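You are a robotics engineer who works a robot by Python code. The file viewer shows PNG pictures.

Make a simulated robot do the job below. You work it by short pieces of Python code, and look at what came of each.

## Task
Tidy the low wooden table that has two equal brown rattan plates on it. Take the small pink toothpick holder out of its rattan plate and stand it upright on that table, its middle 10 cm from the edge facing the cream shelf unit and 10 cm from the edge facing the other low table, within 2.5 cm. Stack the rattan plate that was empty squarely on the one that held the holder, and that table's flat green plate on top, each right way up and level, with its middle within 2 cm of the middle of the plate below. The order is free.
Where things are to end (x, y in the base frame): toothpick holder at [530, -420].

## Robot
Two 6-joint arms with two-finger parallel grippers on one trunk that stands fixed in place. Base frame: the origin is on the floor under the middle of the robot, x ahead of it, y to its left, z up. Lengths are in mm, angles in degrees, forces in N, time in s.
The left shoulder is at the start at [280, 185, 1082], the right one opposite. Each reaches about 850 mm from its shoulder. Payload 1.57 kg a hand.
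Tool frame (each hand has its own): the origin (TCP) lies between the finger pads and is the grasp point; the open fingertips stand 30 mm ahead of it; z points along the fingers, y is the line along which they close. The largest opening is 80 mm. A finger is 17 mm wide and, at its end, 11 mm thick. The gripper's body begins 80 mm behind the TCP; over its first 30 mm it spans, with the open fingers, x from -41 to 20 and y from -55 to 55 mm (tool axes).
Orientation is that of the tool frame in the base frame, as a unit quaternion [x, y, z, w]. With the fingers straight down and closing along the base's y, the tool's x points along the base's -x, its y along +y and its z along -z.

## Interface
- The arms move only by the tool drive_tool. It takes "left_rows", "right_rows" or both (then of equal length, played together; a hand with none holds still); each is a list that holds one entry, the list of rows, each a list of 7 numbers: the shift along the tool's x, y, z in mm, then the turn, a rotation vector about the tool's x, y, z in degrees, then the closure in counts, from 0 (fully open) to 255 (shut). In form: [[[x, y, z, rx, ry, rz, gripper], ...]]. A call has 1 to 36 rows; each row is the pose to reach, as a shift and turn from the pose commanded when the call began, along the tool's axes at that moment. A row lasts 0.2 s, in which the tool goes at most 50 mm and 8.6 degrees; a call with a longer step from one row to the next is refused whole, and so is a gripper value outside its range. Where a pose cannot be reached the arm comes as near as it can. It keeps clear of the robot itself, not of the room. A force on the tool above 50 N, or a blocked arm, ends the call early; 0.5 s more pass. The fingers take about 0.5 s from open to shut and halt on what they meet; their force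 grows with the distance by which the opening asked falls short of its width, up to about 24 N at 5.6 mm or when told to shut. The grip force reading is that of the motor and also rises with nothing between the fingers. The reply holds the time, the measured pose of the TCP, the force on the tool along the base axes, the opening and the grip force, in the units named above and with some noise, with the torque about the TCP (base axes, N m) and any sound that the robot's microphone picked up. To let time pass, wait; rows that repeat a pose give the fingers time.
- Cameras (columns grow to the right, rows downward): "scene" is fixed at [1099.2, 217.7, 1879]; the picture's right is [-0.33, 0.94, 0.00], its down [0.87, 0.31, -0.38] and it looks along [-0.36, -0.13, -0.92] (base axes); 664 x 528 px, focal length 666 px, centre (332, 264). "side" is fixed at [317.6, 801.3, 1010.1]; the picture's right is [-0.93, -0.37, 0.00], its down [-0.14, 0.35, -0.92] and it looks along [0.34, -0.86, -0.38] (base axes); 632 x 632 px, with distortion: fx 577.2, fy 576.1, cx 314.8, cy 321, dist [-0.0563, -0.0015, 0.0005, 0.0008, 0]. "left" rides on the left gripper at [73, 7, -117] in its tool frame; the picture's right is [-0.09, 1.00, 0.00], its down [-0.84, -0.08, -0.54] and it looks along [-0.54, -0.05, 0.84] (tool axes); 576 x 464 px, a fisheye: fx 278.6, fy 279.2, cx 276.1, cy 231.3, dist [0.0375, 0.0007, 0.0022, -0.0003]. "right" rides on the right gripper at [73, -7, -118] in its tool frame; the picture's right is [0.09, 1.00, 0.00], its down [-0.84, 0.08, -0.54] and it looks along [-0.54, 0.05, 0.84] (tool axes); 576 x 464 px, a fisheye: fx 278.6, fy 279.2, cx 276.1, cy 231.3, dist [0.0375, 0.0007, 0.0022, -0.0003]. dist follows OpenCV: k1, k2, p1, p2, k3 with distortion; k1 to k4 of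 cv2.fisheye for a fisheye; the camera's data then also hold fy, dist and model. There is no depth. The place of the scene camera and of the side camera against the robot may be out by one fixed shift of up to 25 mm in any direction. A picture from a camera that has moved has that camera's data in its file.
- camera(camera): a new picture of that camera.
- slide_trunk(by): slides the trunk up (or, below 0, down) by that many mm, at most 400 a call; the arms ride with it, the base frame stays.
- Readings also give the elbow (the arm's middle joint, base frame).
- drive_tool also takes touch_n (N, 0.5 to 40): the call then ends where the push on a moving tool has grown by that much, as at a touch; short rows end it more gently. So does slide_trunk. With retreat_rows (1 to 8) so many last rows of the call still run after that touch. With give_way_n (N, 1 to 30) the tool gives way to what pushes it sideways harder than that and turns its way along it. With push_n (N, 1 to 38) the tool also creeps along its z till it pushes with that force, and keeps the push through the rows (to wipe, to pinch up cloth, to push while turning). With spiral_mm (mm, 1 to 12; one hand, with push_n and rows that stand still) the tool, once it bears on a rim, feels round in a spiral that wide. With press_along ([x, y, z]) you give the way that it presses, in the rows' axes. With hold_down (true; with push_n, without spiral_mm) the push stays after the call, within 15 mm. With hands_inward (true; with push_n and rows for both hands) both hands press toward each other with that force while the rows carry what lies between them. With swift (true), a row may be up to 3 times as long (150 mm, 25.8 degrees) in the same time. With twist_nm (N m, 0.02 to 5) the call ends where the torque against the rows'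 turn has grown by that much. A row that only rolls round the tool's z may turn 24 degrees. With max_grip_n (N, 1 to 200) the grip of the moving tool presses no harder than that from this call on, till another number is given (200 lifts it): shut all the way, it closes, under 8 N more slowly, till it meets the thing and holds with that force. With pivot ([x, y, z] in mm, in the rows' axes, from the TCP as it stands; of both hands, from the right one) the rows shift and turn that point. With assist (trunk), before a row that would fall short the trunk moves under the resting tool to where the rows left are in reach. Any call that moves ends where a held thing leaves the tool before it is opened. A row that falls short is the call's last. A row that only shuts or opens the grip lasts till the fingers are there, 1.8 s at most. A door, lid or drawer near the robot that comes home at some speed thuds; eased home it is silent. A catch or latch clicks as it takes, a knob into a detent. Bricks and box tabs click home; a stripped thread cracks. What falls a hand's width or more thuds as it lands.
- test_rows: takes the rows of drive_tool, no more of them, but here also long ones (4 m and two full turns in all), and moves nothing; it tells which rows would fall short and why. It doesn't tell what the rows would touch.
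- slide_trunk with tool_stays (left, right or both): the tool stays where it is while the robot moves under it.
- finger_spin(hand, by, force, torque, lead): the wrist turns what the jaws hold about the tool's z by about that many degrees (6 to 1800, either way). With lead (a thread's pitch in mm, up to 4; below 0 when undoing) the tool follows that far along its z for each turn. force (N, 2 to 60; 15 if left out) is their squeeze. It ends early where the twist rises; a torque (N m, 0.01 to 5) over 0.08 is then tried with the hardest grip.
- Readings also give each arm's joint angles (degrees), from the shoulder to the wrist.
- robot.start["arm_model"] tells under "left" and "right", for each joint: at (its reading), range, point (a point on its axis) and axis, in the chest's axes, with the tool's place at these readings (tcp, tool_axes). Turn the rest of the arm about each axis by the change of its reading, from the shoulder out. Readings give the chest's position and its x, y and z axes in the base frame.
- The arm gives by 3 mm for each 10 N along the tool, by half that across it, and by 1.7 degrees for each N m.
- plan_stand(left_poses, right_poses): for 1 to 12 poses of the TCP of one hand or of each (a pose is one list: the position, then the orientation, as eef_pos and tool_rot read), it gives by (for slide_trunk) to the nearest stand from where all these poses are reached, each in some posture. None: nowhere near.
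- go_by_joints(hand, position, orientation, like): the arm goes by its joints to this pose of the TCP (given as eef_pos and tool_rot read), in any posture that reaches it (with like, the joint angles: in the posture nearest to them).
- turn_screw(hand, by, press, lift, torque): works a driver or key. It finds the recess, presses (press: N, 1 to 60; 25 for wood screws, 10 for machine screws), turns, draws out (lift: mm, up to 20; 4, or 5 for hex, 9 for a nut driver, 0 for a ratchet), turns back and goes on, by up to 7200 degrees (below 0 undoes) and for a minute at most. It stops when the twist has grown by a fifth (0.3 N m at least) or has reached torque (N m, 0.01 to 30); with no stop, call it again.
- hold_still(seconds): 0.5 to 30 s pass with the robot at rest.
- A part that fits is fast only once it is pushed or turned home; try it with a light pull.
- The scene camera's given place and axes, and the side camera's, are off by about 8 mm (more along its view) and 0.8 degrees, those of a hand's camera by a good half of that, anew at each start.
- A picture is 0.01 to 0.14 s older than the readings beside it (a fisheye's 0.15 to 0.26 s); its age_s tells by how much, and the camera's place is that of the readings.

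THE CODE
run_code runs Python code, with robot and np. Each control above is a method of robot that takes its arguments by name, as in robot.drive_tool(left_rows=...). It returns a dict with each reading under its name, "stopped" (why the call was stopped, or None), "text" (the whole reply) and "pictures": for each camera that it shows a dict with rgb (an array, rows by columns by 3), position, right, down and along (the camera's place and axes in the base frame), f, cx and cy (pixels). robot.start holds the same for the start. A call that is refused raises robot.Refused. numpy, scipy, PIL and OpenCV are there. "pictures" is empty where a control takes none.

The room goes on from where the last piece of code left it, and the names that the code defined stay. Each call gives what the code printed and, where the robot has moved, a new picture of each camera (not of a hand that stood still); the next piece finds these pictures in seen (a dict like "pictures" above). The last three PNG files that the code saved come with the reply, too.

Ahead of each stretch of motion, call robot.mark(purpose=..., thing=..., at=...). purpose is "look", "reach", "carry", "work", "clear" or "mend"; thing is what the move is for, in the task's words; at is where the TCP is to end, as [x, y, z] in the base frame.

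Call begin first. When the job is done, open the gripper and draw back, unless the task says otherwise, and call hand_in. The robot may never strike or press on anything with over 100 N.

Request:
begin()

```text
The code runs in /workdir/runs/start0.
t: 0.0
left_eef_pos: [701.3, 436.7, 861.4]
left_tool_rot: [-0.001, 1.0, 0.0, 0.0]
left_force: [-0.5, 0.5, -0.2]
left_moment: [0.01, -0.01, -0.02]
left_finger_gap: 80.0
left_grip_force: 0.1
left_joint angles: [30.9, 47.7, 0.0, 89.6, -0.1, 42.6, -30.7]
left_elbow: [507.0, 322.6, 1275.8]
right_eef_pos: [500.7, -347.1, 798.3]
right_tool_rot: [0.0, 1.0, 0.0, 0.0]
right_force: [0.4, 0.1, 0.0]
right_moment: [0.0, 0.02, 0.05]
right_finger_gap: 80.2
right_grip_force: 0.0
right_joint angles: [36.3, 39.2, 0.0, 140.2, -0.4, 0.6, -36.0]
right_elbow: [470.4, -325.4, 1315.5]
trunk travel left (down, up): [-677.0, 313.0]
chest position: [279.7, -0.5, 1082.1]
chest axes: [[1.0, 0.0, -0.0001], [0.0, 1.0, 0.0], [0.0001, 0.0, 1.0]]
at 0 s; pictures: scene, right, left, side
```

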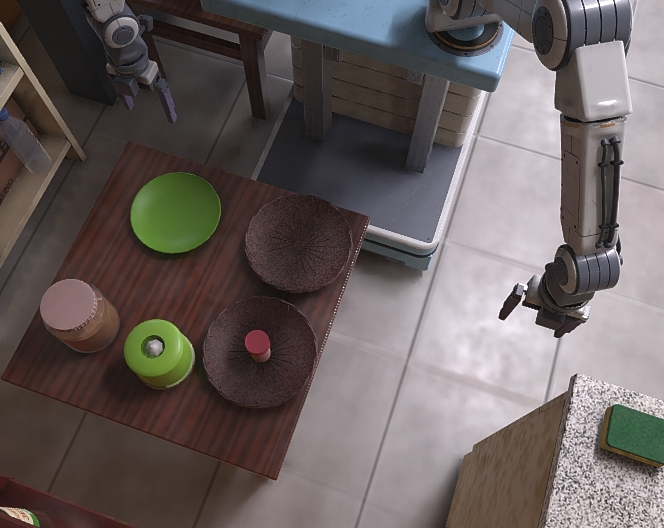

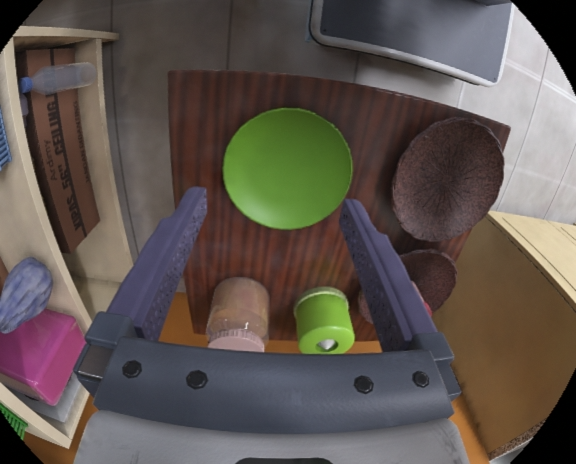

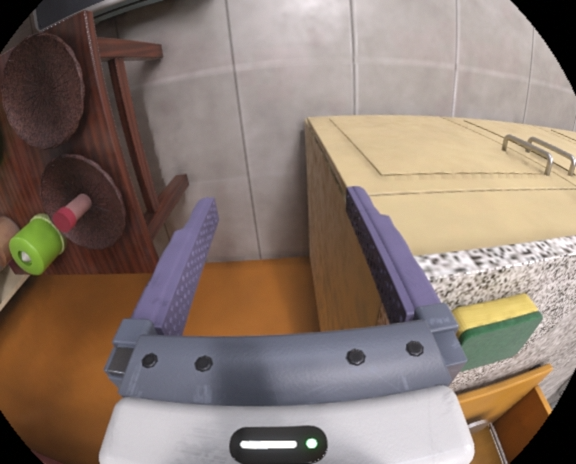

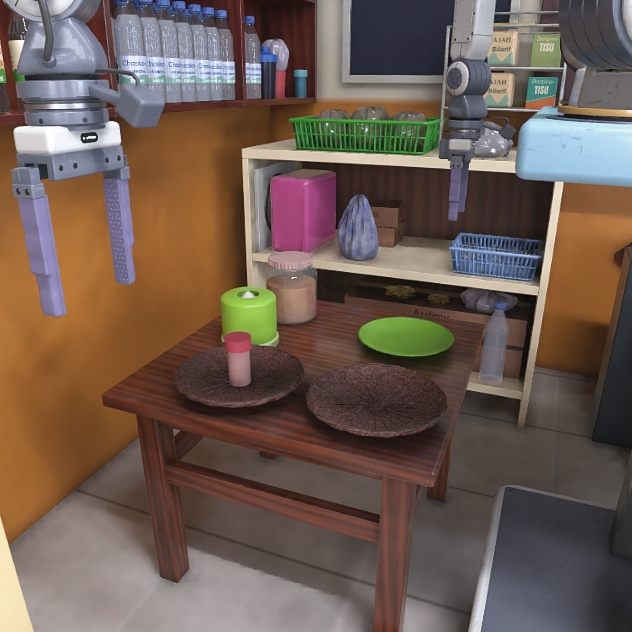

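```python
import cv2, numpy as np
from PIL import Image
S=robot.start
print(S.keys())
for k,p in S['pictures'].items():
    print(k,{a:b for a,b in p.items() if a!='rgb'})
print(S['arm_model'])
def save(p,name,box=None,s=2):
    im=Image.fromarray(p['rgb'])
    if box: im=im.crop(box)
    im=im.resize((im.width*s,im.height*s),Image.BICUBIC); im.save(name)
P0=S['pictures']
save(P0['scene'],'a.png',(0,120,400,500),3)
save(P0['side'],'b.png',(90,230,500,520),3)
save(P0['right'],'c.png',(140,40,540,380),3)
```

```text
dict_keys(['stopped', 'text', 't', 'left_eef_pos', 'left_tool_rot', 'left_force', 'left_moment', 'left_finger_gap', 'left_grip_force', 'left_joint angles', 'left_elbow', 'right_eef_pos', 'right_tool_rot', 'right_force', 'right_moment', 'right_finger_gap', 'right_grip_force', 'right_joint angles', 'right_elbow', 'trunk travel left (down, up)', 'chest position', 'chest axes', 'pictures', 'arm_model'])
scene {'position': array([1099.2,  217.7, 1879. ]), 'right': array([-0.3318,  0.9433,  0.    ]), 'down': array([ 0.8713,  0.3065, -0.3832]), 'along': array([-0.3615, -0.1272, -0.9237]), 'f': 666.3, 'cx': 332.0, 'cy': 264.0, 'age_s': 0.023}
right {'position': array([ 427.9, -353.6,  914.6]), 'right': array([-9.210e-02,  9.958e-01,  1.000e-04]), 'down': array([0.837 , 0.0774, 0.5416]), 'along': array([ 0.5393,  0.05  , -0.8406]), 'f': 278.6, 'cx': 276.1, 'cy': 231.3, 'fy': 279.2, 'dist': array([ 0.0375,  0.0007,  0.0022, -0.0003]), 'model': 'fisheye', 'age_s': 0.224}
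left {'position': array([626.8, 443. , 979. ]), 'right': array([0.0931, 0.9957, 0.0017]), 'down': array([ 0.8364, -0.0791,  0.5424]), 'along': array([ 0.5402, -0.0491, -0.8401]), 'f': 278.6, 'cx': 276.1, 'cy': 231.3, 'fy': 279.2, 'dist': array([ 0.0375,  0.0007,  0.0022, -0.0003]), 'model': 'fisheye', 'age_s': 0.191}
side {'position': array([ 317.6,  801.3, 1010.1]), 'right': array([-0.9286, -0.3711,  0.    ]), 'down': array([-0.1415,  0.3542, -0.9244]), 'along': array([ 0.343 , -0.8584, -0.3814]), 'f': 577.2, 'cx': 314.8, 'cy': 321.0, 'fy': 576.1, 'dist': array([-0.0563, -0.0015,  0.0005,  0.0008,  0.    ]), 'model': 'radial', 'age_s': 0.026}
{'left': {'at': [30.87, 47.7, 0.0, 89.64, -0.13, 42.58, -30.74], 'range': [[-112.0, 112.0], [-18.0, 155.0], [0.0, 0.0], [2.0, 147.0], [-164.0, 164.0], [-115.0, 115.0], [-172.0, 172.0]], 'point': [[-0.1, 185.0, -99.9], [-0.1, 185.0, 0.1], [62.5, 222.4, 66.5], [229.0, 322.0, 195.0], [305.6, 367.8, 150.5], [420.9, 436.7, 4.8], [420.9, 436.8, -65.2]], 'axis': [[-0.0001, 0.0, 1.0], [-0.5131, 0.8583, 0.0], [0.0, 0.0, 0.0], [-0.5131, 0.8583, 0.0], [-0.5817, -0.3477, 0.7354], [-0.5116, 0.8592, 0.0016], [-0.0004, -0.0021, 1.0]], 'slides': [False, False, False, False, False, False, False], 'tcp': [421.0, 437.1, -220.2], 'tool_axes': [[-1.0, -0.0006, -0.0004], [-0.0006, 1.0, 0.0021], [0.0004, 0.0021, -1.0]]}, 'right': {'at': [36.35, 39.21, 0.0, 140.21, -0.37, 0.59, -35.97], 'range': [[-112.0, 112.0], [-18.0, 155.0], [0.0, 0.0], [2.0, 147.0], [-164.0, 164.0], [-115.0, 115.0], [-172.0, 172.0]], 'point': [[-0.1, -185.0, -99.9], [-0.1, -185.0, 0.1], [50.1, -221.9, 76.5], [189.3, -324.4, 232.3], [218.7, -346.0, 139.4], [220.3, -347.2, -58.7], [220.3, -347.2, -128.7]], 'axis': [[0.0001, 0.0, -1.0], [0.5927, 0.8054, 0.0001], [0.0, 0.0, 0.0], [0.5927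, 0.8054, 0.0001], [0.0082, -0.006, -0.9999], [0.5875, 0.8092, 0.0], [-0.0001, 0.0, -1.0]], 'slides': [False, False, False, False, False, False, False], 'tcp': [220.3, -347.2, -283.7], 'tool_axes': [[-1.0, 0.0001, 0.0001], [0.0001, 1.0, 0.0], [-0.0001, 0.0, -1.0]]}}
at 0 s; pictures: a.png, b.png, c.png
```

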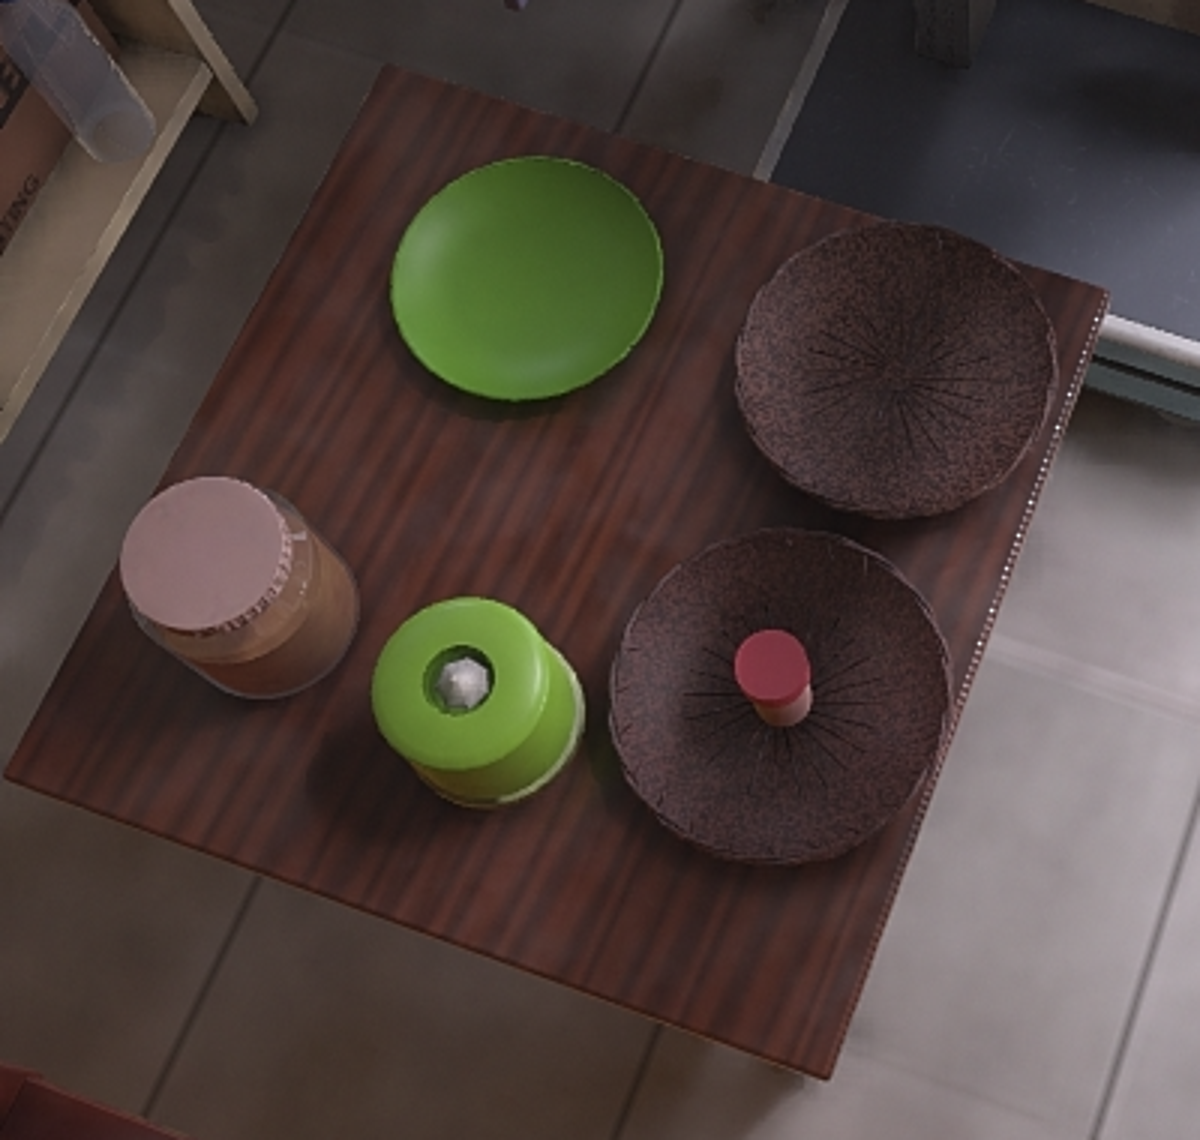

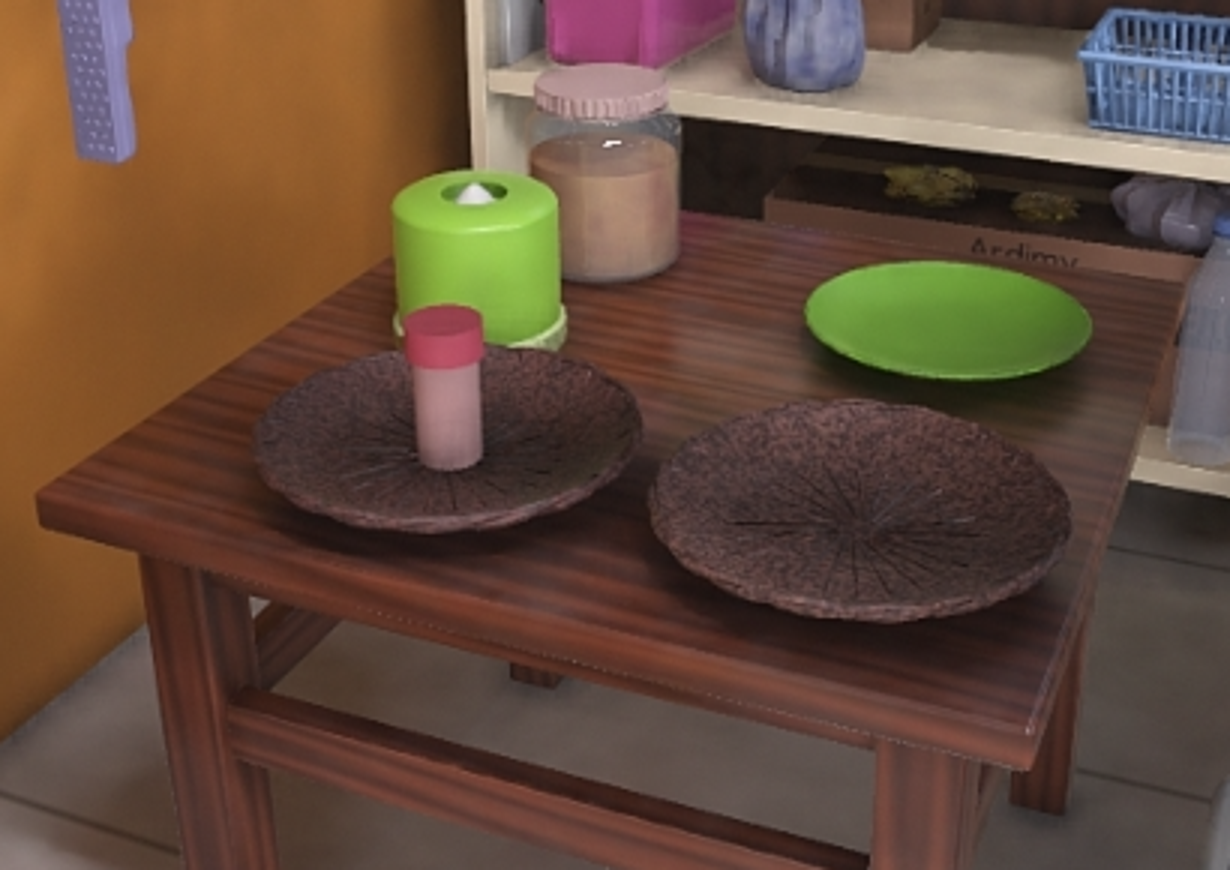

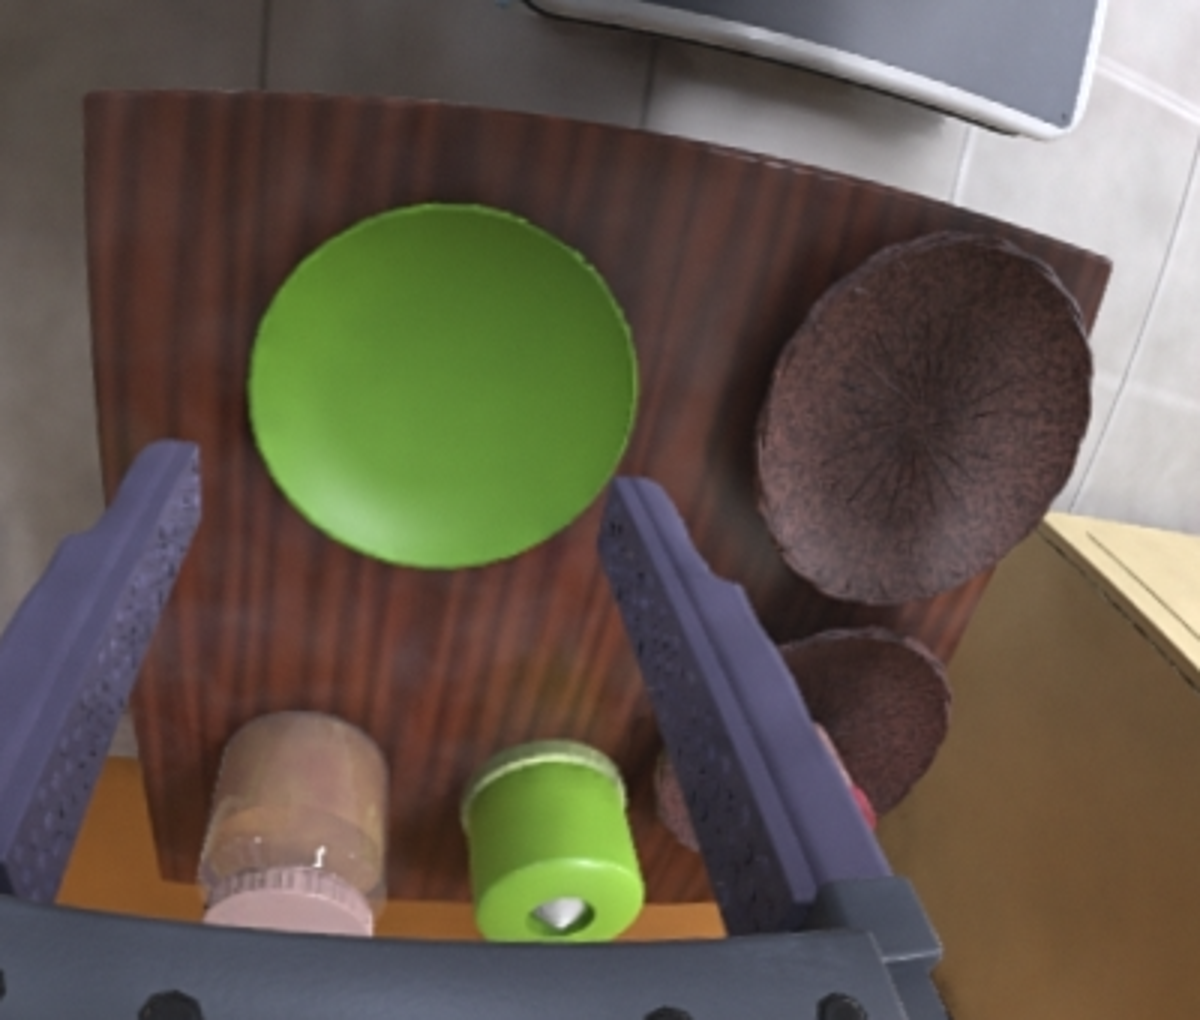

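```python
from scipy.spatial.transform import Rotation as Rot
from scipy.optimize import least_squares
np.set_printoptions(precision=1,suppress=True)
def Kof(p): return np.array([[p['f'],0,p['cx']],[0,p.get('fy',p['f']),p['cy']],[0,0,1.]])
def Rof(p): return np.array([p['right'],p['down'],p['along']]).T
def ray(p,uv):
    uv=np.array(uv,float).reshape(-1,1,2); K=Kof(p)
    if p.get('model')=='fisheye': n=cv2.fisheye.undistortPoints(uv,K,np.array(p['dist']))
    else: n=cv2.undistortPoints(uv,K,np.array(p.get('dist',np.zeros(5))))
    n=n.reshape(-1,2); d=np.c_[n,np.ones(len(n))]@Rof(p).T
    return d/np.linalg.norm(d,axis=1)[:,None]
def proj(p,X):
    X=np.array(X,float).reshape(-1,3); c=(X-p['position'])@Rof(p); K=Kof(p)
    if p.get('model')=='fisheye':
        r=np.hypot(c[:,0],c[:,1]); th=np.arctan2(r,c[:,2]); k=p['dist']
        td=th*(1+k[0]*th**2+k[1]*th**4+k[2]*th**6+k[3]*th**8)
        return np.c_[K[0,0]*td*c[:,0]/r+K[0,2],K[1,1]*td*c[:,1]/r+K[1,2]]
    return cv2.projectPoints(c.reshape(-1,1,3),np.zeros(3),np.zeros(3),K,np.array(p.get('dist',np.zeros(5))))[0].reshape(-1,2)
def onz(p,uv,z):
    d=ray(p,uv); return p['position']+d*((z-p['position'][2])/d[:,2])[:,None]
def tri(obs):
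    A=np.zeros((3,3));b=np.zeros(3)
    for p,uv in obs:
        d=ray(p,uv)[0];M=np.eye(3)-np.outer(d,d);A+=M;b+=M@p['position']
    X=np.linalg.solve(A,b)
    return X,[proj(p,X)[0]-uv for p,uv in obs]
sc=lambda u,v:np.array([(u+.5)/3-.5,(v+.5)/3-.5+120])
sd=lambda u,v:np.array([(u+.5)/3-.5+90,(v+.5)/3-.5+230])
rt=lambda u,v:np.array([(u+.5)/3-.5+140,(v+.5)/3-.5+40])
pts={'c_nr':dict(scene=sc(386,63),side=sd(1186,284),right=rt(85,92)),
'c_nl':dict(scene=sc(1110,290),side=sd(1035,737),right=rt(1112,260)),
'c_fl':dict(scene=sc(832,1078),side=sd(35,495)),
'c_fr':dict(scene=sc(3,775),right=rt(160,880)),
'holdtop':dict(scene=sc(772,665),side=sd(443,320)),
'tissuetip':dict(scene=sc(460,683),side=sd(475,183),right=rt(565,925)),
}
for k,o in pts.items(): print(k,*tri([(P0[c],uv) for c,uv in o.items()]))
save(P0['left'],'a.png',(0,0,220,300),4)
```

```text
c_nr [ 419.7 -532.8  482.9] [array([6.5, 6. ]), array([-3.6, -3.2]), array([-10.1,  -8.7])]
c_nl [418.6  79.3 482.2] [array([3.2, 4.7]), array([-3. , -8.3]), array([-1.1, -7.8])]
c_fl [1031.2   78.8  476.4] [array([1., 2.]), array([ 2.4, -0.7])]
c_fr [1031.9 -525.9  497.6] [array([7., 2.]), array([-5. ,  1.8])]
holdtop [804.1 -44.4 582.9] [array([0.6, 2. ]), array([ 2.2, -0.9])]
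tissuetip [ 881.6 -219.7  608.4] [array([ 5.6, -0.2]), array([-1.5, -2.6]), array([-4.8, -1. ])]
at 0 s; pictures: a.png
```

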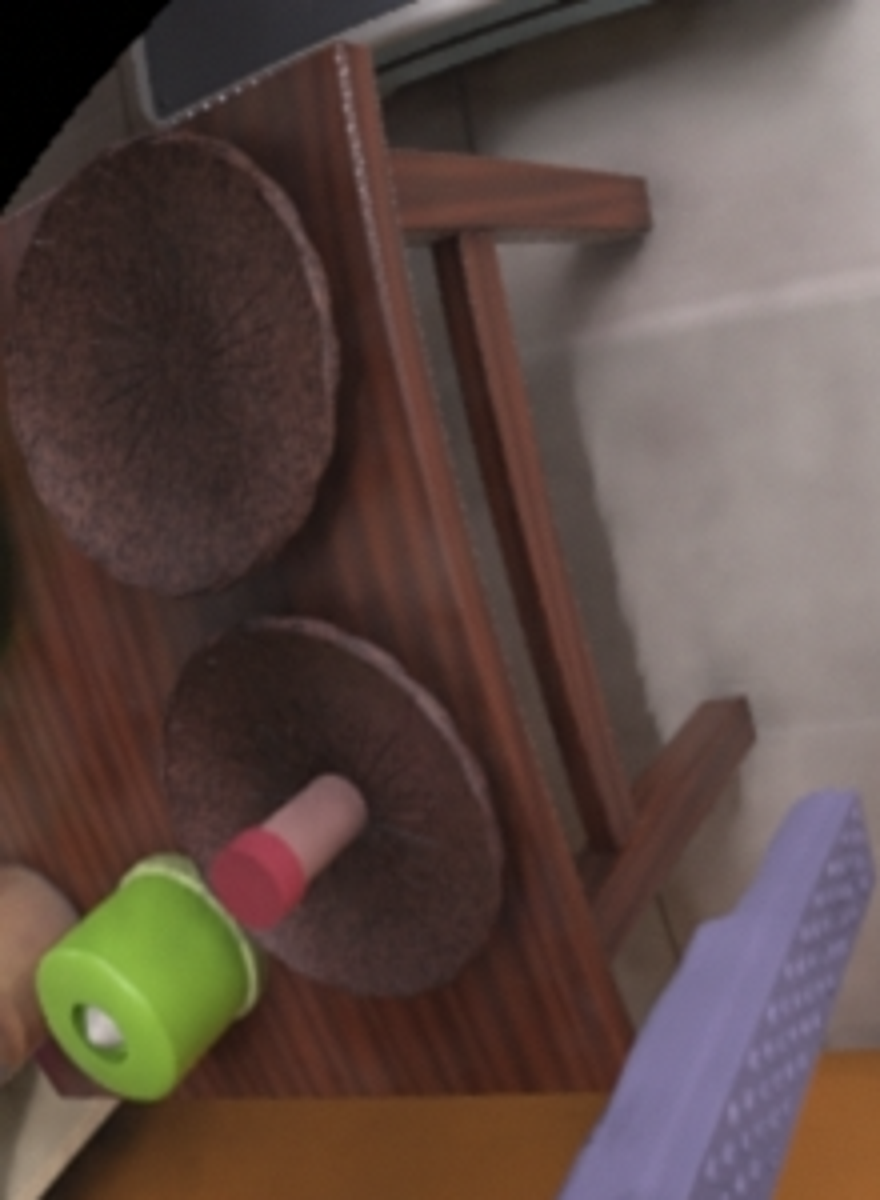

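```python
def tile(items,name,s=6):
    ims=[Image.fromarray(p['rgb']).crop(b).resize(((b[2]-b[0])*s,(b[3]-b[1])*s),Image.BICUBIC) for p,b in items]
    W=sum(i.width for i in ims);H=max(i.height for i in ims);o=Image.new('RGB',(W,H));x=0
    for i in ims:o.paste(i,(x,0));x+=i.width
    o.save(name)
tile([(P0['scene'],(100,50,200,150)),(P0['scene'],(490,260,600,360))],'a.png')
tile([(P0['side'],(20,230,150,330)),(P0['side'],(420,130,500,230))],'b.png')
for h in['left','right']:
    R=Rot.from_quat(S[h+'_tool_rot']).as_matrix();t=np.array(S[h+'_eef_pos'])
    for sy in(-1,1):
        X=t+R@[0,sy*45.5,30]
        print(h,sy,X,proj(P0['scene'],X),proj(P0['side'],X),proj(P0[h],X))
tile([(P0['right'],(160,170,400,240))],'c.png',5)
```

```text
left -1 [701.4 391.2 831.4] [[512.8 330.1]] [[103.1 285.5]] [[202.8 209.1]]
left 1 [701.2 482.2 831.4] [[567.9 347.9]] [[ 29.5 318.5]] [[352.5 196.3]]
right -1 [ 500.7 -392.6  768.3] [[141.6 121.2]] [[447.8 211.6]] [[199.1 195.2]]
right 1 [ 500.7 -301.6  768.3] [[183.7 134.1]] [[439.7 220.5]] [[350.5 207.7]]
at 0 s; pictures: a.png, b.png, c.png
```

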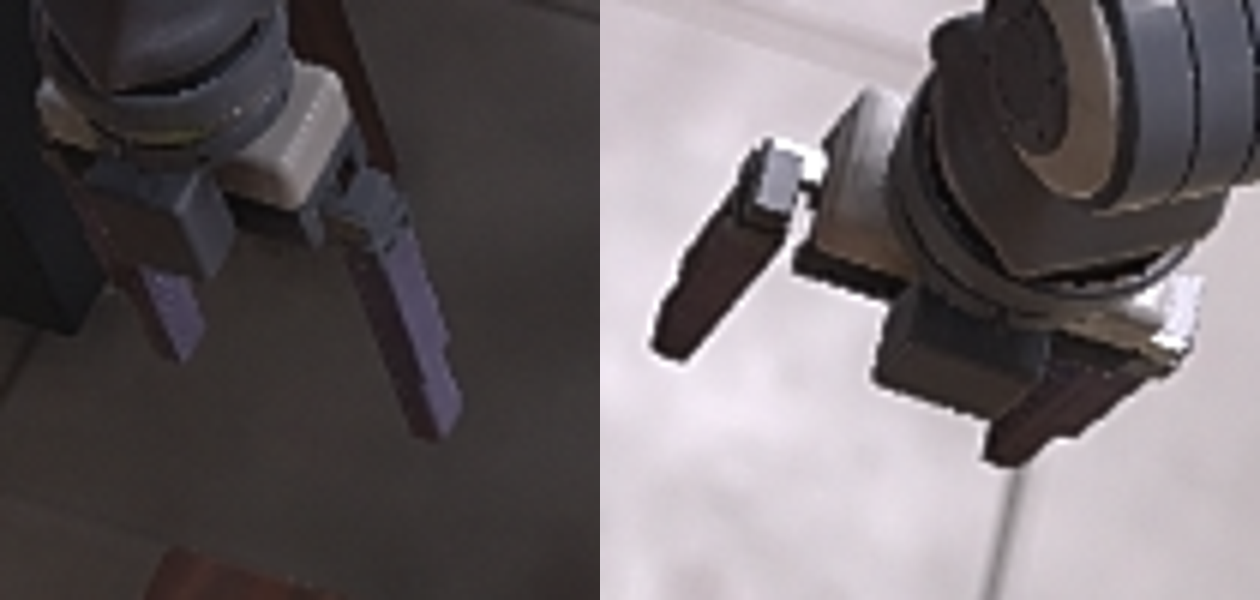

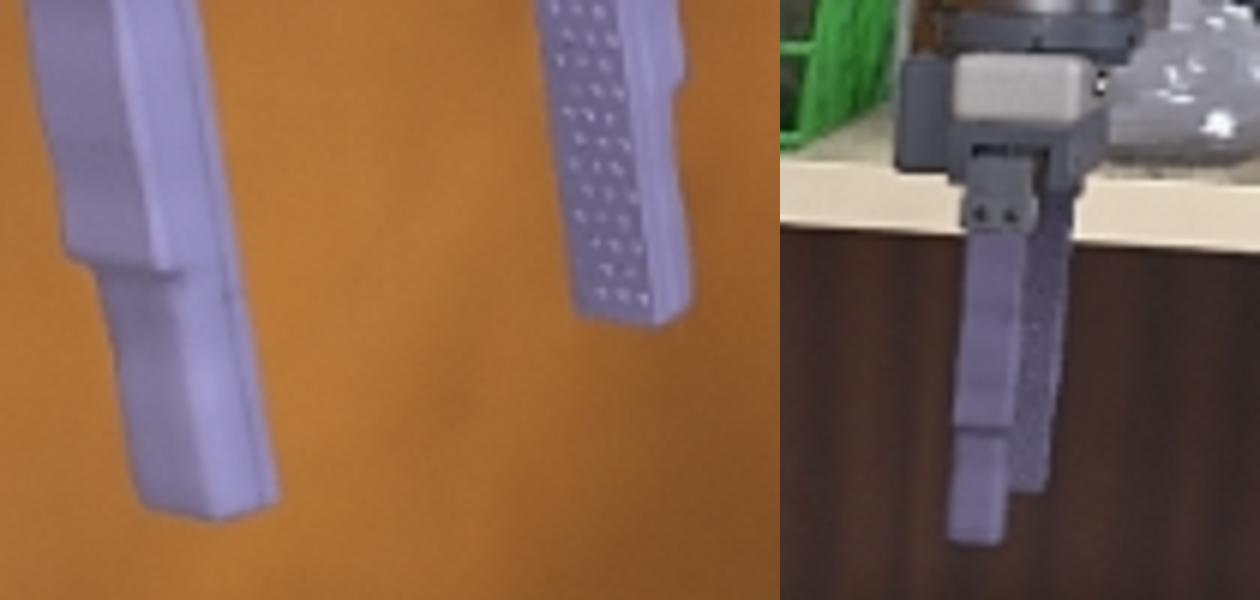

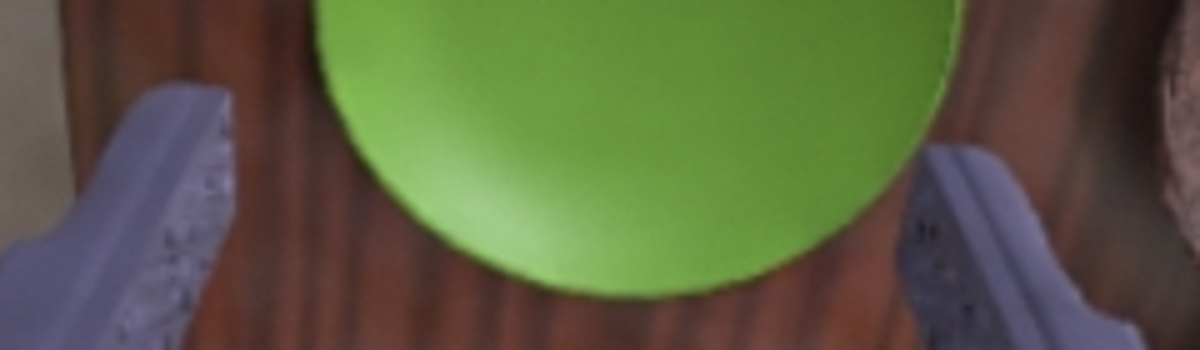

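```python
def cr(x0,y0,s,ox=0): return lambda u,v:np.array([(u-ox+.5)/s-.5+x0,(v+.5)/s-.5+y0])
lf=cr(0,0,4)
def tp(h,v,St=S): return np.array(St[h+'_eef_pos'])+Rot.from_quat(St[h+'_tool_rot']).apply(v)
a1=cr(100,50,6);a2=cr(490,260,6,600);b1=cr(20,230,6);b2=cr(420,130,6,780);c1=cr(160,170,5)
known=[('scene',tp('right',[-8.5,-40,30]),a1(183,364)),('scene',tp('right',[-8,50.5,30]),a1(442,443)),
('scene',tp('left',[-8.5,-45.5,30]),a2(668,355)),('scene',tp('left',[-8.5,45.5,30]),a2(1001,463)),
('side',tp('left',[-8.5,-40,30]),b1(578,318)),('side',tp('left',[8.5,-40,30]),b1(657,326)),
('side',tp('left',[-8.5,51,30]),b1(138,510)),('side',tp('left',[8.5,40,30]),b1(281,503)),
('side',tp('right',[0,51,30]),b2(975,545)),('side',tp('right',[8.5,-40,30]),b2(1043,491)),
('right',tp('right',[8.5,-40,30]),c1(232,90)),('right',tp('right',[-8.5,-40,30]),c1(237,210)),
('right',tp('right',[8.5,40,30]),c1(922,146)),('right',tp('right',[-8.5,40,30]),c1(897,258)),
('left',tp('left',[8.5,-40,30]),lf(857,792)),('left',tp('left',[-8.5,-40,30]),lf(876,880)),('left',tp('left',[8.5,40,30]),np.array([346.5,187.5]))]
pts['c_nl']['left']=lf(337,42); pts['holdtop']['left']=lf(245,885); pts['tissuetip']['left']=lf(90,1035)
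rims={'A':dict(scene=[sc(*q) for q in[(737,372),(752,310),(800,255),(850,230),(910,223),(970,238),(1020,275),(1050,325),(1057,375),(1040,440),(1000,485),(950,511),(890,519),(830,506),(780,471),(748,422)]],
 side=[sd(*q) for q in[(650,500),(668,458),(720,423),(790,404),(850,399),(930,408),(1000,435),(1050,470),(1071,515),(1050,562),(990,596),(900,612),(810,606),(730,577),(675,543)]],
 right=[rt(*q) for q in[(757,450),(772,380),(805,318),(860,265),(910,239),(960,231),(1010,246),(1060,285),(1087,340),(1091,400),(1073,470),(1040,525),(990,569),(930,596),(870,603),(810,583),(772,535)]],
 left=[lf(*q) for q in[(5,340),(25,245),(80,170),(160,132),(230,148),(295,215),(328,290),(338,370),(325,460),(275,545),(190,594),(120,580),(55,515),(17,430)]]),
'B':dict(scene=[sc(*q) for q in[(611,700),(625,632),(665,575),(720,540),(785,528),(850,541),(905,581),(940,635),(951,695),(938,760),(898,818),(840,853),(775,863),(715,849),(660,812),(624,760)]],
 side=[sd(*q) for q in[(254,440),(275,395),(330,366),(390,350),(510,348),(570,358),(620,384),(642,425),(622,465),(560,499),(490,517),(420,522),(350,511),(290,485)]],
 left=[lf(*q) for q in[(163,750),(180,675),(230,628),(290,617),(360,640),(425,690),(475,760),(502,850),(492,920),(455,973),(390,995),(320,980),(180,830)]],
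 right=[rt(*q) for q in[(800,640),(860,628),(915,641),(945,675),(950,720),(925,772),(890,810)]])}
# green rim automatically
def greenrim(p,c,rmin,rmax,n=48,ratio=1):
    from scipy.ndimage import map_coordinates as mc
    im=p['rgb'].astype(float);g=im[...,1]-im[...,0];L=im[...,1];out=[]
    for a in np.linspace(0,2*np.pi,n,endpoint=False):
        r=np.arange(rmin,rmax,.1);u=c[0]+r*np.cos(a);v=c[1]+r*np.sin(a)*ratio
        s=mc(g,[v,u],order=1);i=np.argmax(s<5)
        if i==0: continue
        k=int(35/np.hypot(np.cos(a),np.sin(a)*ratio)); hi=s[max(i-k,0)];lo=s[min(i+k//2,len(s)-1)]
        j=max(i-k,0)+np.argmax(s[max(i-k,0):]<(hi+lo)/2);out.append([u[j],v[j]])
    return np.array(out)
rims['G']=dict(scene=greenrim(P0['scene'],sc(527,278),20,60),side=greenrim(P0['side'],sd(948,320),20,70,ratio=.42),right=greenrim(P0['right'],rt(442,385),30,80))
cams=['scene','side','right','left']
def corr(p,d):
    q=dict(p);R=Rof(p);U,_,V=np.linalg.svd(R);R=U@V;q['position']=p['position']+R@d[:3];R2=R@Rot.from_rotvec(np.radians(d[3:])).as_matrix()
    q['right'],q['down'],q['along']=R2.T;return q
def circ(c,n=360):
    a=np.linspace(0,2*np.pi,n+1);return np.c_[c[0]+c[3]*np.cos(a),c[1]+c[3]*np.sin(a),np.full(n+1,c[2])]
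def rimres(p,uv,c):
    uv=np.array(uv);f=lambda w:np.linalg.norm(onz(p,w,c[2])[:,:2]-c[:2],axis=1)-c[3]
    f0=f(uv);return f0/np.hypot(f(uv+[1,0])-f0,f(uv+[0,1])-f0)
def unpack(x):
    D={c:x[6*i:6*i+6] for i,c in enumerate(cams)};y=x[24:]
    x0,x1,y0,y1,zt=y[:5]
    X={'c_nr':[x0,y0,zt],'c_nl':[x0,y1,zt],'c_fl':[x1,y1,zt],'c_fr':[x1,y0,zt],'holdtop':y[5:8],'tissuetip':y[8:11]}
    C={'A':y[11:15],'B':y[15:19],'G':y[19:23]};return D,X,C
def res(x):
    D,X,C=unpack(x);Q={c:corr(P0[c],D[c]) for c in cams};r=[]
    for c in cams: r+=list(D[c]/(np.array([14,14,16,.6,.6,.6]) if c in('scene','side') else np.array([3,3,3,.4,.4,.4])))
    for c,Xk,uv in known:r+=list(proj(Q[c],Xk)[0]-uv)
    for k,o in pts.items():
        for c,uv in o.items():r+=list((proj(Q[c],X[k])[0]-uv)/(2 if k=='tissuetip' else .8))
    for k,o in rims.items():
        for c,uv in o.items():r+=list(rimres(Q[c],uv,C[k])/1.2)
    return np.array(r)
x0=np.r_[np.zeros(24),430,1030,-520,80,480,804,-44,583,881,-220,608,560,-40,510,120,800,-40,510,120,560,-340,500,100]
sol=least_squares(res,x0,loss='soft_l1');D,X,C=unpack(sol.x)
np.set_printoptions(precision=2,suppress=True)
print(D,{k:np.array(v) for k,v in X.items()},C,sep='\n');print(np.sqrt(np.diag(np.linalg.inv(sol.jac.T@sol.jac)))[24:]);print(res(sol.x)[:100],np.std(res(sol.x)[100:]))
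```

```text
{'scene': array([ 0.26, 11.87,  4.36, -0.67,  0.82,  0.06]), 'side': array([-20.49,   0.69,  -0.5 ,  -0.22,  -0.13,  -0.36]), 'right': array([-0.13, -2.02, -0.09,  0.04,  0.23,  0.38]), 'left': array([-0.92, -0.85, -4.13, -0.05, -0.41, -0.44])}
{'c_nr': array([ 431.04, -516.36,  474.98]), 'c_nl': array([431.04, 100.24, 474.98]), 'c_fl': array([1046.4 ,  100.24,  474.98]), 'c_fr': array([1046.4 , -516.36,  474.98]), 'holdtop': array([819.32, -18.61, 583.13]), 'tissuetip': array([ 898.12, -204.54,  598.05])}
{'A': array([560.35, -28.28, 513.87, 119.25]), 'B': array([818.62, -18.11, 513.39, 118.49]), 'G': array([ 579.83, -319.11,  503.4 ,  102.75])}
[1.2  1.85 1.96 1.5  1.71 1.45 1.81 2.06 3.21 2.95 3.55 1.06 1.17 1.46
 0.45 1.2  1.32 1.72 0.56 0.96 1.06 1.51 0.33]
[ 0.02  0.85  0.27 -1.12  1.36  0.09 -1.46  0.05 -0.03 -0.37 -0.21 -0.59
 -0.04 -0.67 -0.03  0.1   0.59  0.96 -0.31 -0.28 -1.38 -0.13 -1.03 -1.09
  0.43 -0.02 -0.09 -0.26  0.99  0.74  0.31  0.43 -0.92 -0.6   0.15  0.24
  0.    0.13  1.35 -0.35 -0.32 -1.05  0.06 -0.64  0.54 -0.96  0.45  0.85
 -0.37 -1.51 -1.02  0.83 -0.09 -0.43  0.5   1.47 -0.44 -0.86 -0.09 -0.13
  0.13  0.28 -0.54  0.07  0.46  0.28 -0.75 -0.37 -0.16 -0.21  1.66 -2.08
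 -1.43 -0.35  0.23 -0.3   0.14  0.11  0.76  0.18 -0.03 -0.39  0.46  0.01
  0.85  0.7  -0.11 -0.89 -0.21  0.13 -0.05  0.04  0.65  0.28 -0.6  -0.76
 -0.84 -0.57 -0.39 -0.3 ] 0.4438211610104291
at 0 s; pictures: none, as the robot has not moved
```

```python
Q={c:corr(P0[c],D[c]) for c in cams}
print('A centre',tri([(Q['scene'],sc(893,377)),(Q['side'],sd(855,524)),(Q['right'],rt(917,420))]))
for z in(478,483,488): print('holder base',z,onz(Q['side'],[sd(419,458),sd(483,456),sd(450,471)],z),onz(Q['scene'],[sc(783,727)],z))
print('cap',onz(Q['scene'],[sc(735,665),sc(808,665),sc(772,629),sc(772,701)],583),onz(Q['side'],[sd(404,322),sd(482,319)],583))
print('chest corner',tri([(Q['scene'],np.array([497,78.])),(Q['side'],np.array([530,120.]))]))
for z in (960,980): print(onz(Q['scene'],[[497,80],[203,2]],z))
print('other table leg',onz(Q['scene'],[[262,118]],0),onz(Q['scene'],[[265,36],[272,30]],475))
print('cabinet floor',onz(Q['left'],[[305,118]],0), 'top',onz(Q['scene'],[[577,376]],800),onz(Q['scene'],[[577,376]],850))
print('shelf',tri([(Q['scene'],np.array([83,160.])),(Q['side'],np.array([522,427.]))]))
print('jar top',tri([(Q['scene'],sc(203,553)),(Q['side'],sd(600,80))]))
AM=S['arm_model']
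def fk(h,q,chest):
    m=AM[h];R=np.eye(3);t=np.zeros(3);P=[]
    for i in range(7):
        p=np.array(m['point'][i]);a=np.array(m['axis'][i]);P.append(R@p+t+chest)
        Ri=Rot.from_rotvec(a*np.radians(q[i]-m['at'][i])).as_matrix();t=t+R@(p-Ri@p);R=R@Ri
    return R@m['tcp']+t+chest,R@np.array(m['tool_axes']).T,np.array(P)
def ik(h,p,R,chest,q0):
    idx=[0,1,3,4,5,6];rg=np.array(AM[h]['range'])[idx]
    def f(x):
        q=np.zeros(7);q[idx]=x;a,b,_=fk(h,q,chest);return np.r_[a-p,200*Rot.from_matrix(b.T@R).as_rotvec()]
    s=least_squares(f,np.array(q0)[idx],bounds=(rg[:,0],rg[:,1]));q=np.zeros(7);q[idx]=s.x;return q,np.linalg.norm(s.fun)
def Rrim(az,t):
    a,t=np.radians([az,t]);u=np.array([np.cos(a),np.sin(a),0]);k=np.array([0,0,1.])
    z=-u*np.cos(t)-k*np.sin(t);y=u*np.sin(t)-k*np.cos(t);return np.array([np.cross(y,z),y,z]).T
def Rdown(yaw): return Rot.from_euler('z',yaw,degrees=True).as_matrix()@np.diag([-1.,1,-1])
def uv_(az): return np.array([np.cos(np.radians(az)),np.sin(np.radians(az)),0])
for dz in(-180,-230,-280):
    ch=np.array(S['chest position'])+[0,0,dz];print(dz)
    for az in(90,105):
        for k in 'ABG':
            print(' L',az,k,*ik('left',C[k][:3]+uv_(az)*C[k][3],Rrim(az,30),ch,[10,90,0,70,60,80,0]))
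    print(' R',*ik('right',[819,-18,560],Rdown(0),ch,[0,60,0,70,0,60,0]),*ik('right',[530,-420,553],Rdown(0),ch,[0,60,0,70,0,60,0]))
```

```text
A centre (array([561.4 , -31.08, 492.42]), [array([ 0.06, -0.4 ]), array([0.45, 0.58]), array([-0.22,  0.96])])
holder base 478 [[848.32 -27.93 478.  ]
 [812.02 -46.   478.  ]
 [821.93 -20.66 478.  ]] [[835.91 -14.03 478.  ]]
holder base 483 [[843.5  -20.05 483.  ]
 [807.55 -37.96 483.  ]
 [817.37 -12.85 483.  ]] [[836.89 -13.19 483.  ]]
holder base 488 [[838.69 -12.17 488.  ]
 [803.08 -29.91 488.  ]
 [812.8   -5.05 488.  ]] [[837.86 -12.34 488.  ]]
cap [[827.92 -41.46 583.  ]
 [812.03   4.13 583.  ]
 [796.84 -27.39 583.  ]
 [842.58  -9.45 583.  ]] [[840.28  -7.04 583.  ]
 [799.15 -29.02 583.  ]]
chest corner (array([362.57, 262.48, 979.4 ]), [array([ 0.78, -2.88]), array([-4.77,  3.39])])
[[ 356.4   264.51  960.  ]
 [ 367.94 -259.45  960.  ]]
[[ 372.91  263.55  980.  ]
 [ 384.2  -248.9   980.  ]]
other table leg [[ -25.31 -389.35    0.  ]] [[  23.96 -318.73  475.  ]
 [  -0.54 -308.56  475.  ]]
cabinet floor [[799.47 518.57   0.  ]] top [[751.18 534.95 800.  ]] [[767.85 520.29 850.  ]]
shelf (array([ 307.04, -878.33,   -4.67]), [array([-0.11, -1.78]), array([-1.65,  0.74])])
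jar top (array([ 881.95, -386.54,  627.18]), [array([0.04, 0.22]), array([ 0.17, -0.07])])
-180
 L 90 A [  19.84   81.08    0.    112.08   78.05   56.37 -104.9 ] 2.899354063754079e-13
 L 90 B [ 11.61 101.71   0.    31.82  60.37  77.41 -43.31] 7.086910641050534e-13
 L 90 G [-34.47  82.93   0.    97.45 124.65  60.22 -90.36] 3.8788291316526564e-13
 L 105 A [  24.43   84.59    0.    124.68   98.05   59.63 -123.99] 2.1491608968998094e-13
 L 105 B [ 12.32  86.9    0.    71.86  80.59  61.27 -65.63] 2.537327531606845e-13
 L 105 G [-44.11  82.71   0.   108.1  151.63  69.41 -95.9 ] 1.12237531712048e-12
 R [-17.25  74.5    0.    58.04   0.    47.46  17.25] 3.68876832348389e-13 [ 43.13  54.11   0.   121.83  -0.01   4.07 -43.11] 4.445786795431324e-12
-230
 L 90 A [  19.84   72.22    0.    119.68   77.24   56.64 -103.43] 4.2028874534135355e-12
 L 90 B [ 11.61  89.7    0.    48.27  61.32  75.24 -47.3 ] 2.577862640689141e-13
 L 90 G [-34.47  74.31   0.   105.18 124.23  59.71 -89.51] 5.694281088953034e-13
 L 105 A [  24.43   75.66    0.    132.91   97.64   59.54 -123.19] 2.3634281606713363e-13
 L 105 B [ 12.32  78.32   0.    80.21  80.46  61.31 -65.37] 3.53943971063938e-12
 L 105 G [-44.1   73.94   0.   115.92 151.46  68.57 -95.42] 7.475563593509772e-12
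 R [-17.25  67.83   0.    61.78   0.    50.4   17.25] 5.099795789496342e-13 [ 43.12  45.13   0.   124.95  -0.01   9.92 -43.11] 7.441744149596295e-14
-280
 L 90 A [  19.84   63.02    0.    125.98   75.41   57.33 -100.07] 2.701018415227636e-13
 L 90 B [ 11.61  80.77   0.    57.57  61.4   75.07 -47.63] 4.2913847785001577e-13
 L 90 G [-34.47  65.7    0.   111.45 123.06  58.42 -87.24] 1.619773294743746e-13
 L 105 A [  24.43   65.92    0.    140.01   96.09   59.22 -120.14] 1.0182526785137053e-10
 L 105 B [ 12.32  70.28   0.    86.53  79.54  61.61 -63.44] 2.6678220142691883e-13
 L 105 G [-44.1   64.92   0.   122.42 150.95  66.36 -94.1 ] 2.674855356217888e-13
 R [-17.25  62.03   0.    63.42   0.    54.56  17.25] 2.398641778104642e-13 [ 43.12  36.32   0.   126.53  -0.    17.15 -43.12] 1.1595570865739102e-13
at 0 s; pictures: none, as the robot has not moved
```

```python
from scipy.interpolate import PchipInterpolator
from scipy.spatial.transform import Slerp
cmd={};grip={'left':0,'right':0};last=S
def sync(r,hs=('left','right')):
    for h in hs: cmd[h]=(np.array(r[h+'_eef_pos'],float),Rot.from_quat(r[h+'_tool_rot']).as_matrix())
def show(r,hs=('left','right')):
    print('t',r['t'],'stopped',r['stopped'],'chest',r['chest position'],[l for l in r['text'].split('\n') if 'sound' in l or 'short' in l])
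    for h in hs: print(' ',h,r[h+'_eef_pos'],r[h+'_tool_rot'],'F',r[h+'_force'],'M',r[h+'_moment'],'gap',r[h+'_finger_gap'],r[h+'_grip_force'],r[h+'_joint angles'])
def plan(h,wps,v,w):
    P=np.array([cmd[h][0]]+[q[0] for q in wps],float);Rs=Rot.from_matrix([cmd[h][1]]+[q[1] for q in wps])
    d=np.maximum(np.maximum(np.linalg.norm(np.diff(P,axis=0),axis=1)/v,np.degrees((Rs[:-1].inv()*Rs[1:]).magnitude())/w),1e-3)
    s=np.r_[0,np.cumsum(d)];return s[-1],PchipInterpolator(s/s[-1],P),Slerp(s/s[-1],Rs)
def mkrows(v=30,w=5.5,n=None,g={},**W):
    pl={h:plan(h,W[h],v,w) for h in W};n=n or max(2,int(np.ceil(max(p[0] for p in pl.values()))))
    u=np.arange(1,n+1)/n;s=np.clip(.25*u+.75*(3*u**2-2*u**3),0,1);out={}
    for h,(L,fp,fr) in pl.items():
        p0,R0=cmd[h];g1=g.get(h,grip[h])
        out[h+'_rows']=[[[float(a) for a in np.r_[R0.T@(fp(t)-p0),np.degrees(Rot.from_matrix(R0.T@fr(t).as_matrix()).as_rotvec()),round(grip[h]+(g1-grip[h])*t)]] for t in s]]
    return out
def move(v=30,w=5.5,n=None,g={},opt={},**W):
    global last
    r=robot.drive_tool(**mkrows(v,w,n,g,**W),**opt);last=r
    for h in W: cmd[h]=(np.array(W[h][-1][0],float),W[h][-1][1]);grip[h]=g.get(h,grip[h])
    if r['stopped']: sync(r,W.keys())
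    show(r,W.keys());return r
def setgrip(h,val,**opt):
    global last
    vals=val if isinstance(val,list) else [val]
    r=robot.drive_tool(**{h+'_rows':[[[0,0,0,0,0,0,a] for a in vals]]},**opt);grip[h]=vals[-1];last=r;show(r,[h]);return r
robot.mark(purpose='reach',thing='toothpick holder',at=[819,-18,572])
r=robot.slide_trunk(by=-220,tool_stays='right');show(r);sync(r)
W=dict(right=[([805,-28,655],Rdown(0))])
print(robot.test_rows(**mkrows(**W))['text'])
if not r['stopped']: r=move(**W)
```

```text
t 3.7 stopped None chest [279.0, -1.1, 863.1] []
  left [702.4, 437.3, 642.1] [-0.001, 1.0, 0.0, 0.0] F [-0.9, 0.8, -0.3] M [0.0, -0.01, 0.01] gap 80.0 0.0 [30.9, 47.7, 0.0, 89.6, -0.1, 42.6, -30.7]
  right [500.5, -347.2, 798.8] [0.0, 1.0, 0.0, 0.0] F [0.2, 0.6, -0.6] M [-0.01, 0.0, -0.04] gap 80.2 0.0 [36.3, -0.5, 0.0, 132.3, 0.0, 48.1, -36.3]
every row is in reach
t 7.5 stopped None chest [279.0, -1.1, 863.2] []
  right [804.9, -28.2, 654.0] [0.0, 1.0, 0.0, -0.001] F [0.0, -0.1, 0.6] M [0.0, 0.0, 0.0] gap 80.2 0.2 [-16.7, 55.4, 0.0, 70.3, 0.0, 54.4, 16.7]
at 8 s; pictures: scene, right, left, side
```

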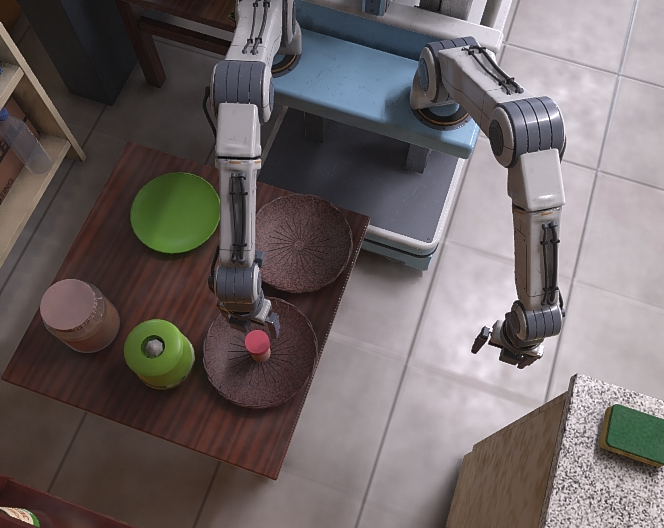

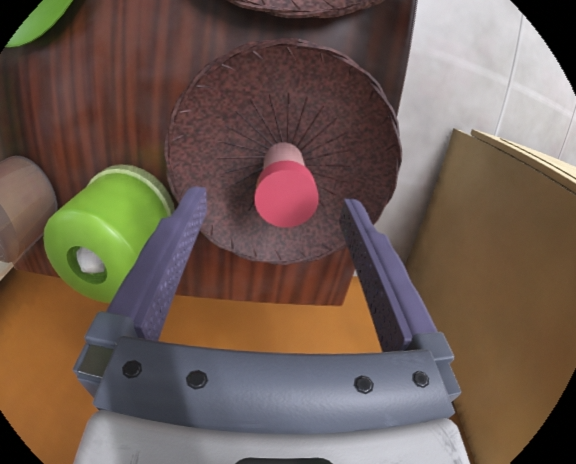

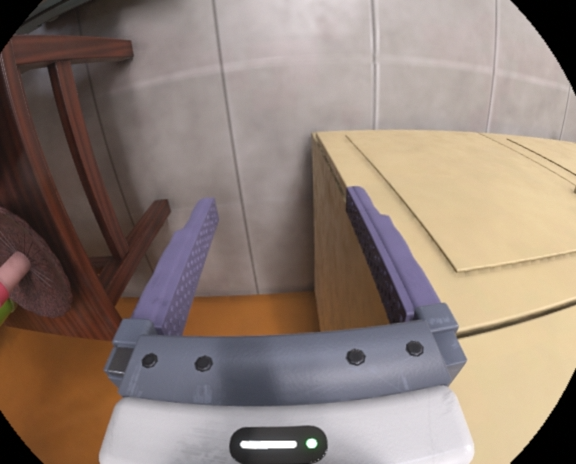

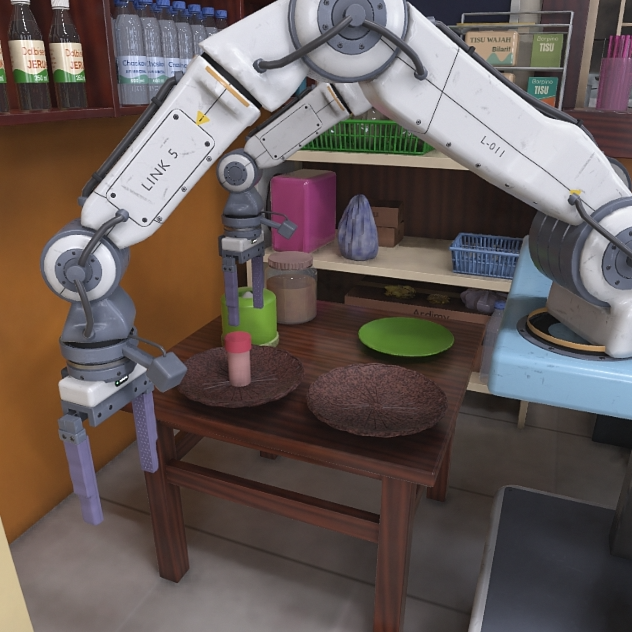

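```python
P1=dict(seen);S1=last
def overlay(p,cam,name,circles=[],points=[],box=None,s=3):
    q=corr(p,D[cam]);box=box or (0,0,p['rgb'].shape[1],p['rgb'].shape[0])
    im=np.array(Image.fromarray(p['rgb']).crop(box).resize(((box[2]-box[0])*s,(box[3]-box[1])*s),Image.BICUBIC))
    f=lambda X:((proj(q,X)-box[:2]+.5)*s-.5)
    for c in circles:
        for u in f(circ(c,48)):cv2.circle(im,(int(round(u[0])),int(round(u[1]))),1,(0,255,255),-1)
    for X_ in points:
        u=f(X_)[0];cv2.circle(im,(int(round(u[0])),int(round(u[1]))),3,(255,255,0),1)
    Image.fromarray(im).save(name)
overlay(P1['right'],'right','a.png',[C['A'],C['B'],[819.3,-18.6,583,24],[819.3,-18.6,487,20]],box=(140,0,430,290),s=4)
```

```text
at 8 s; pictures: a.png
```

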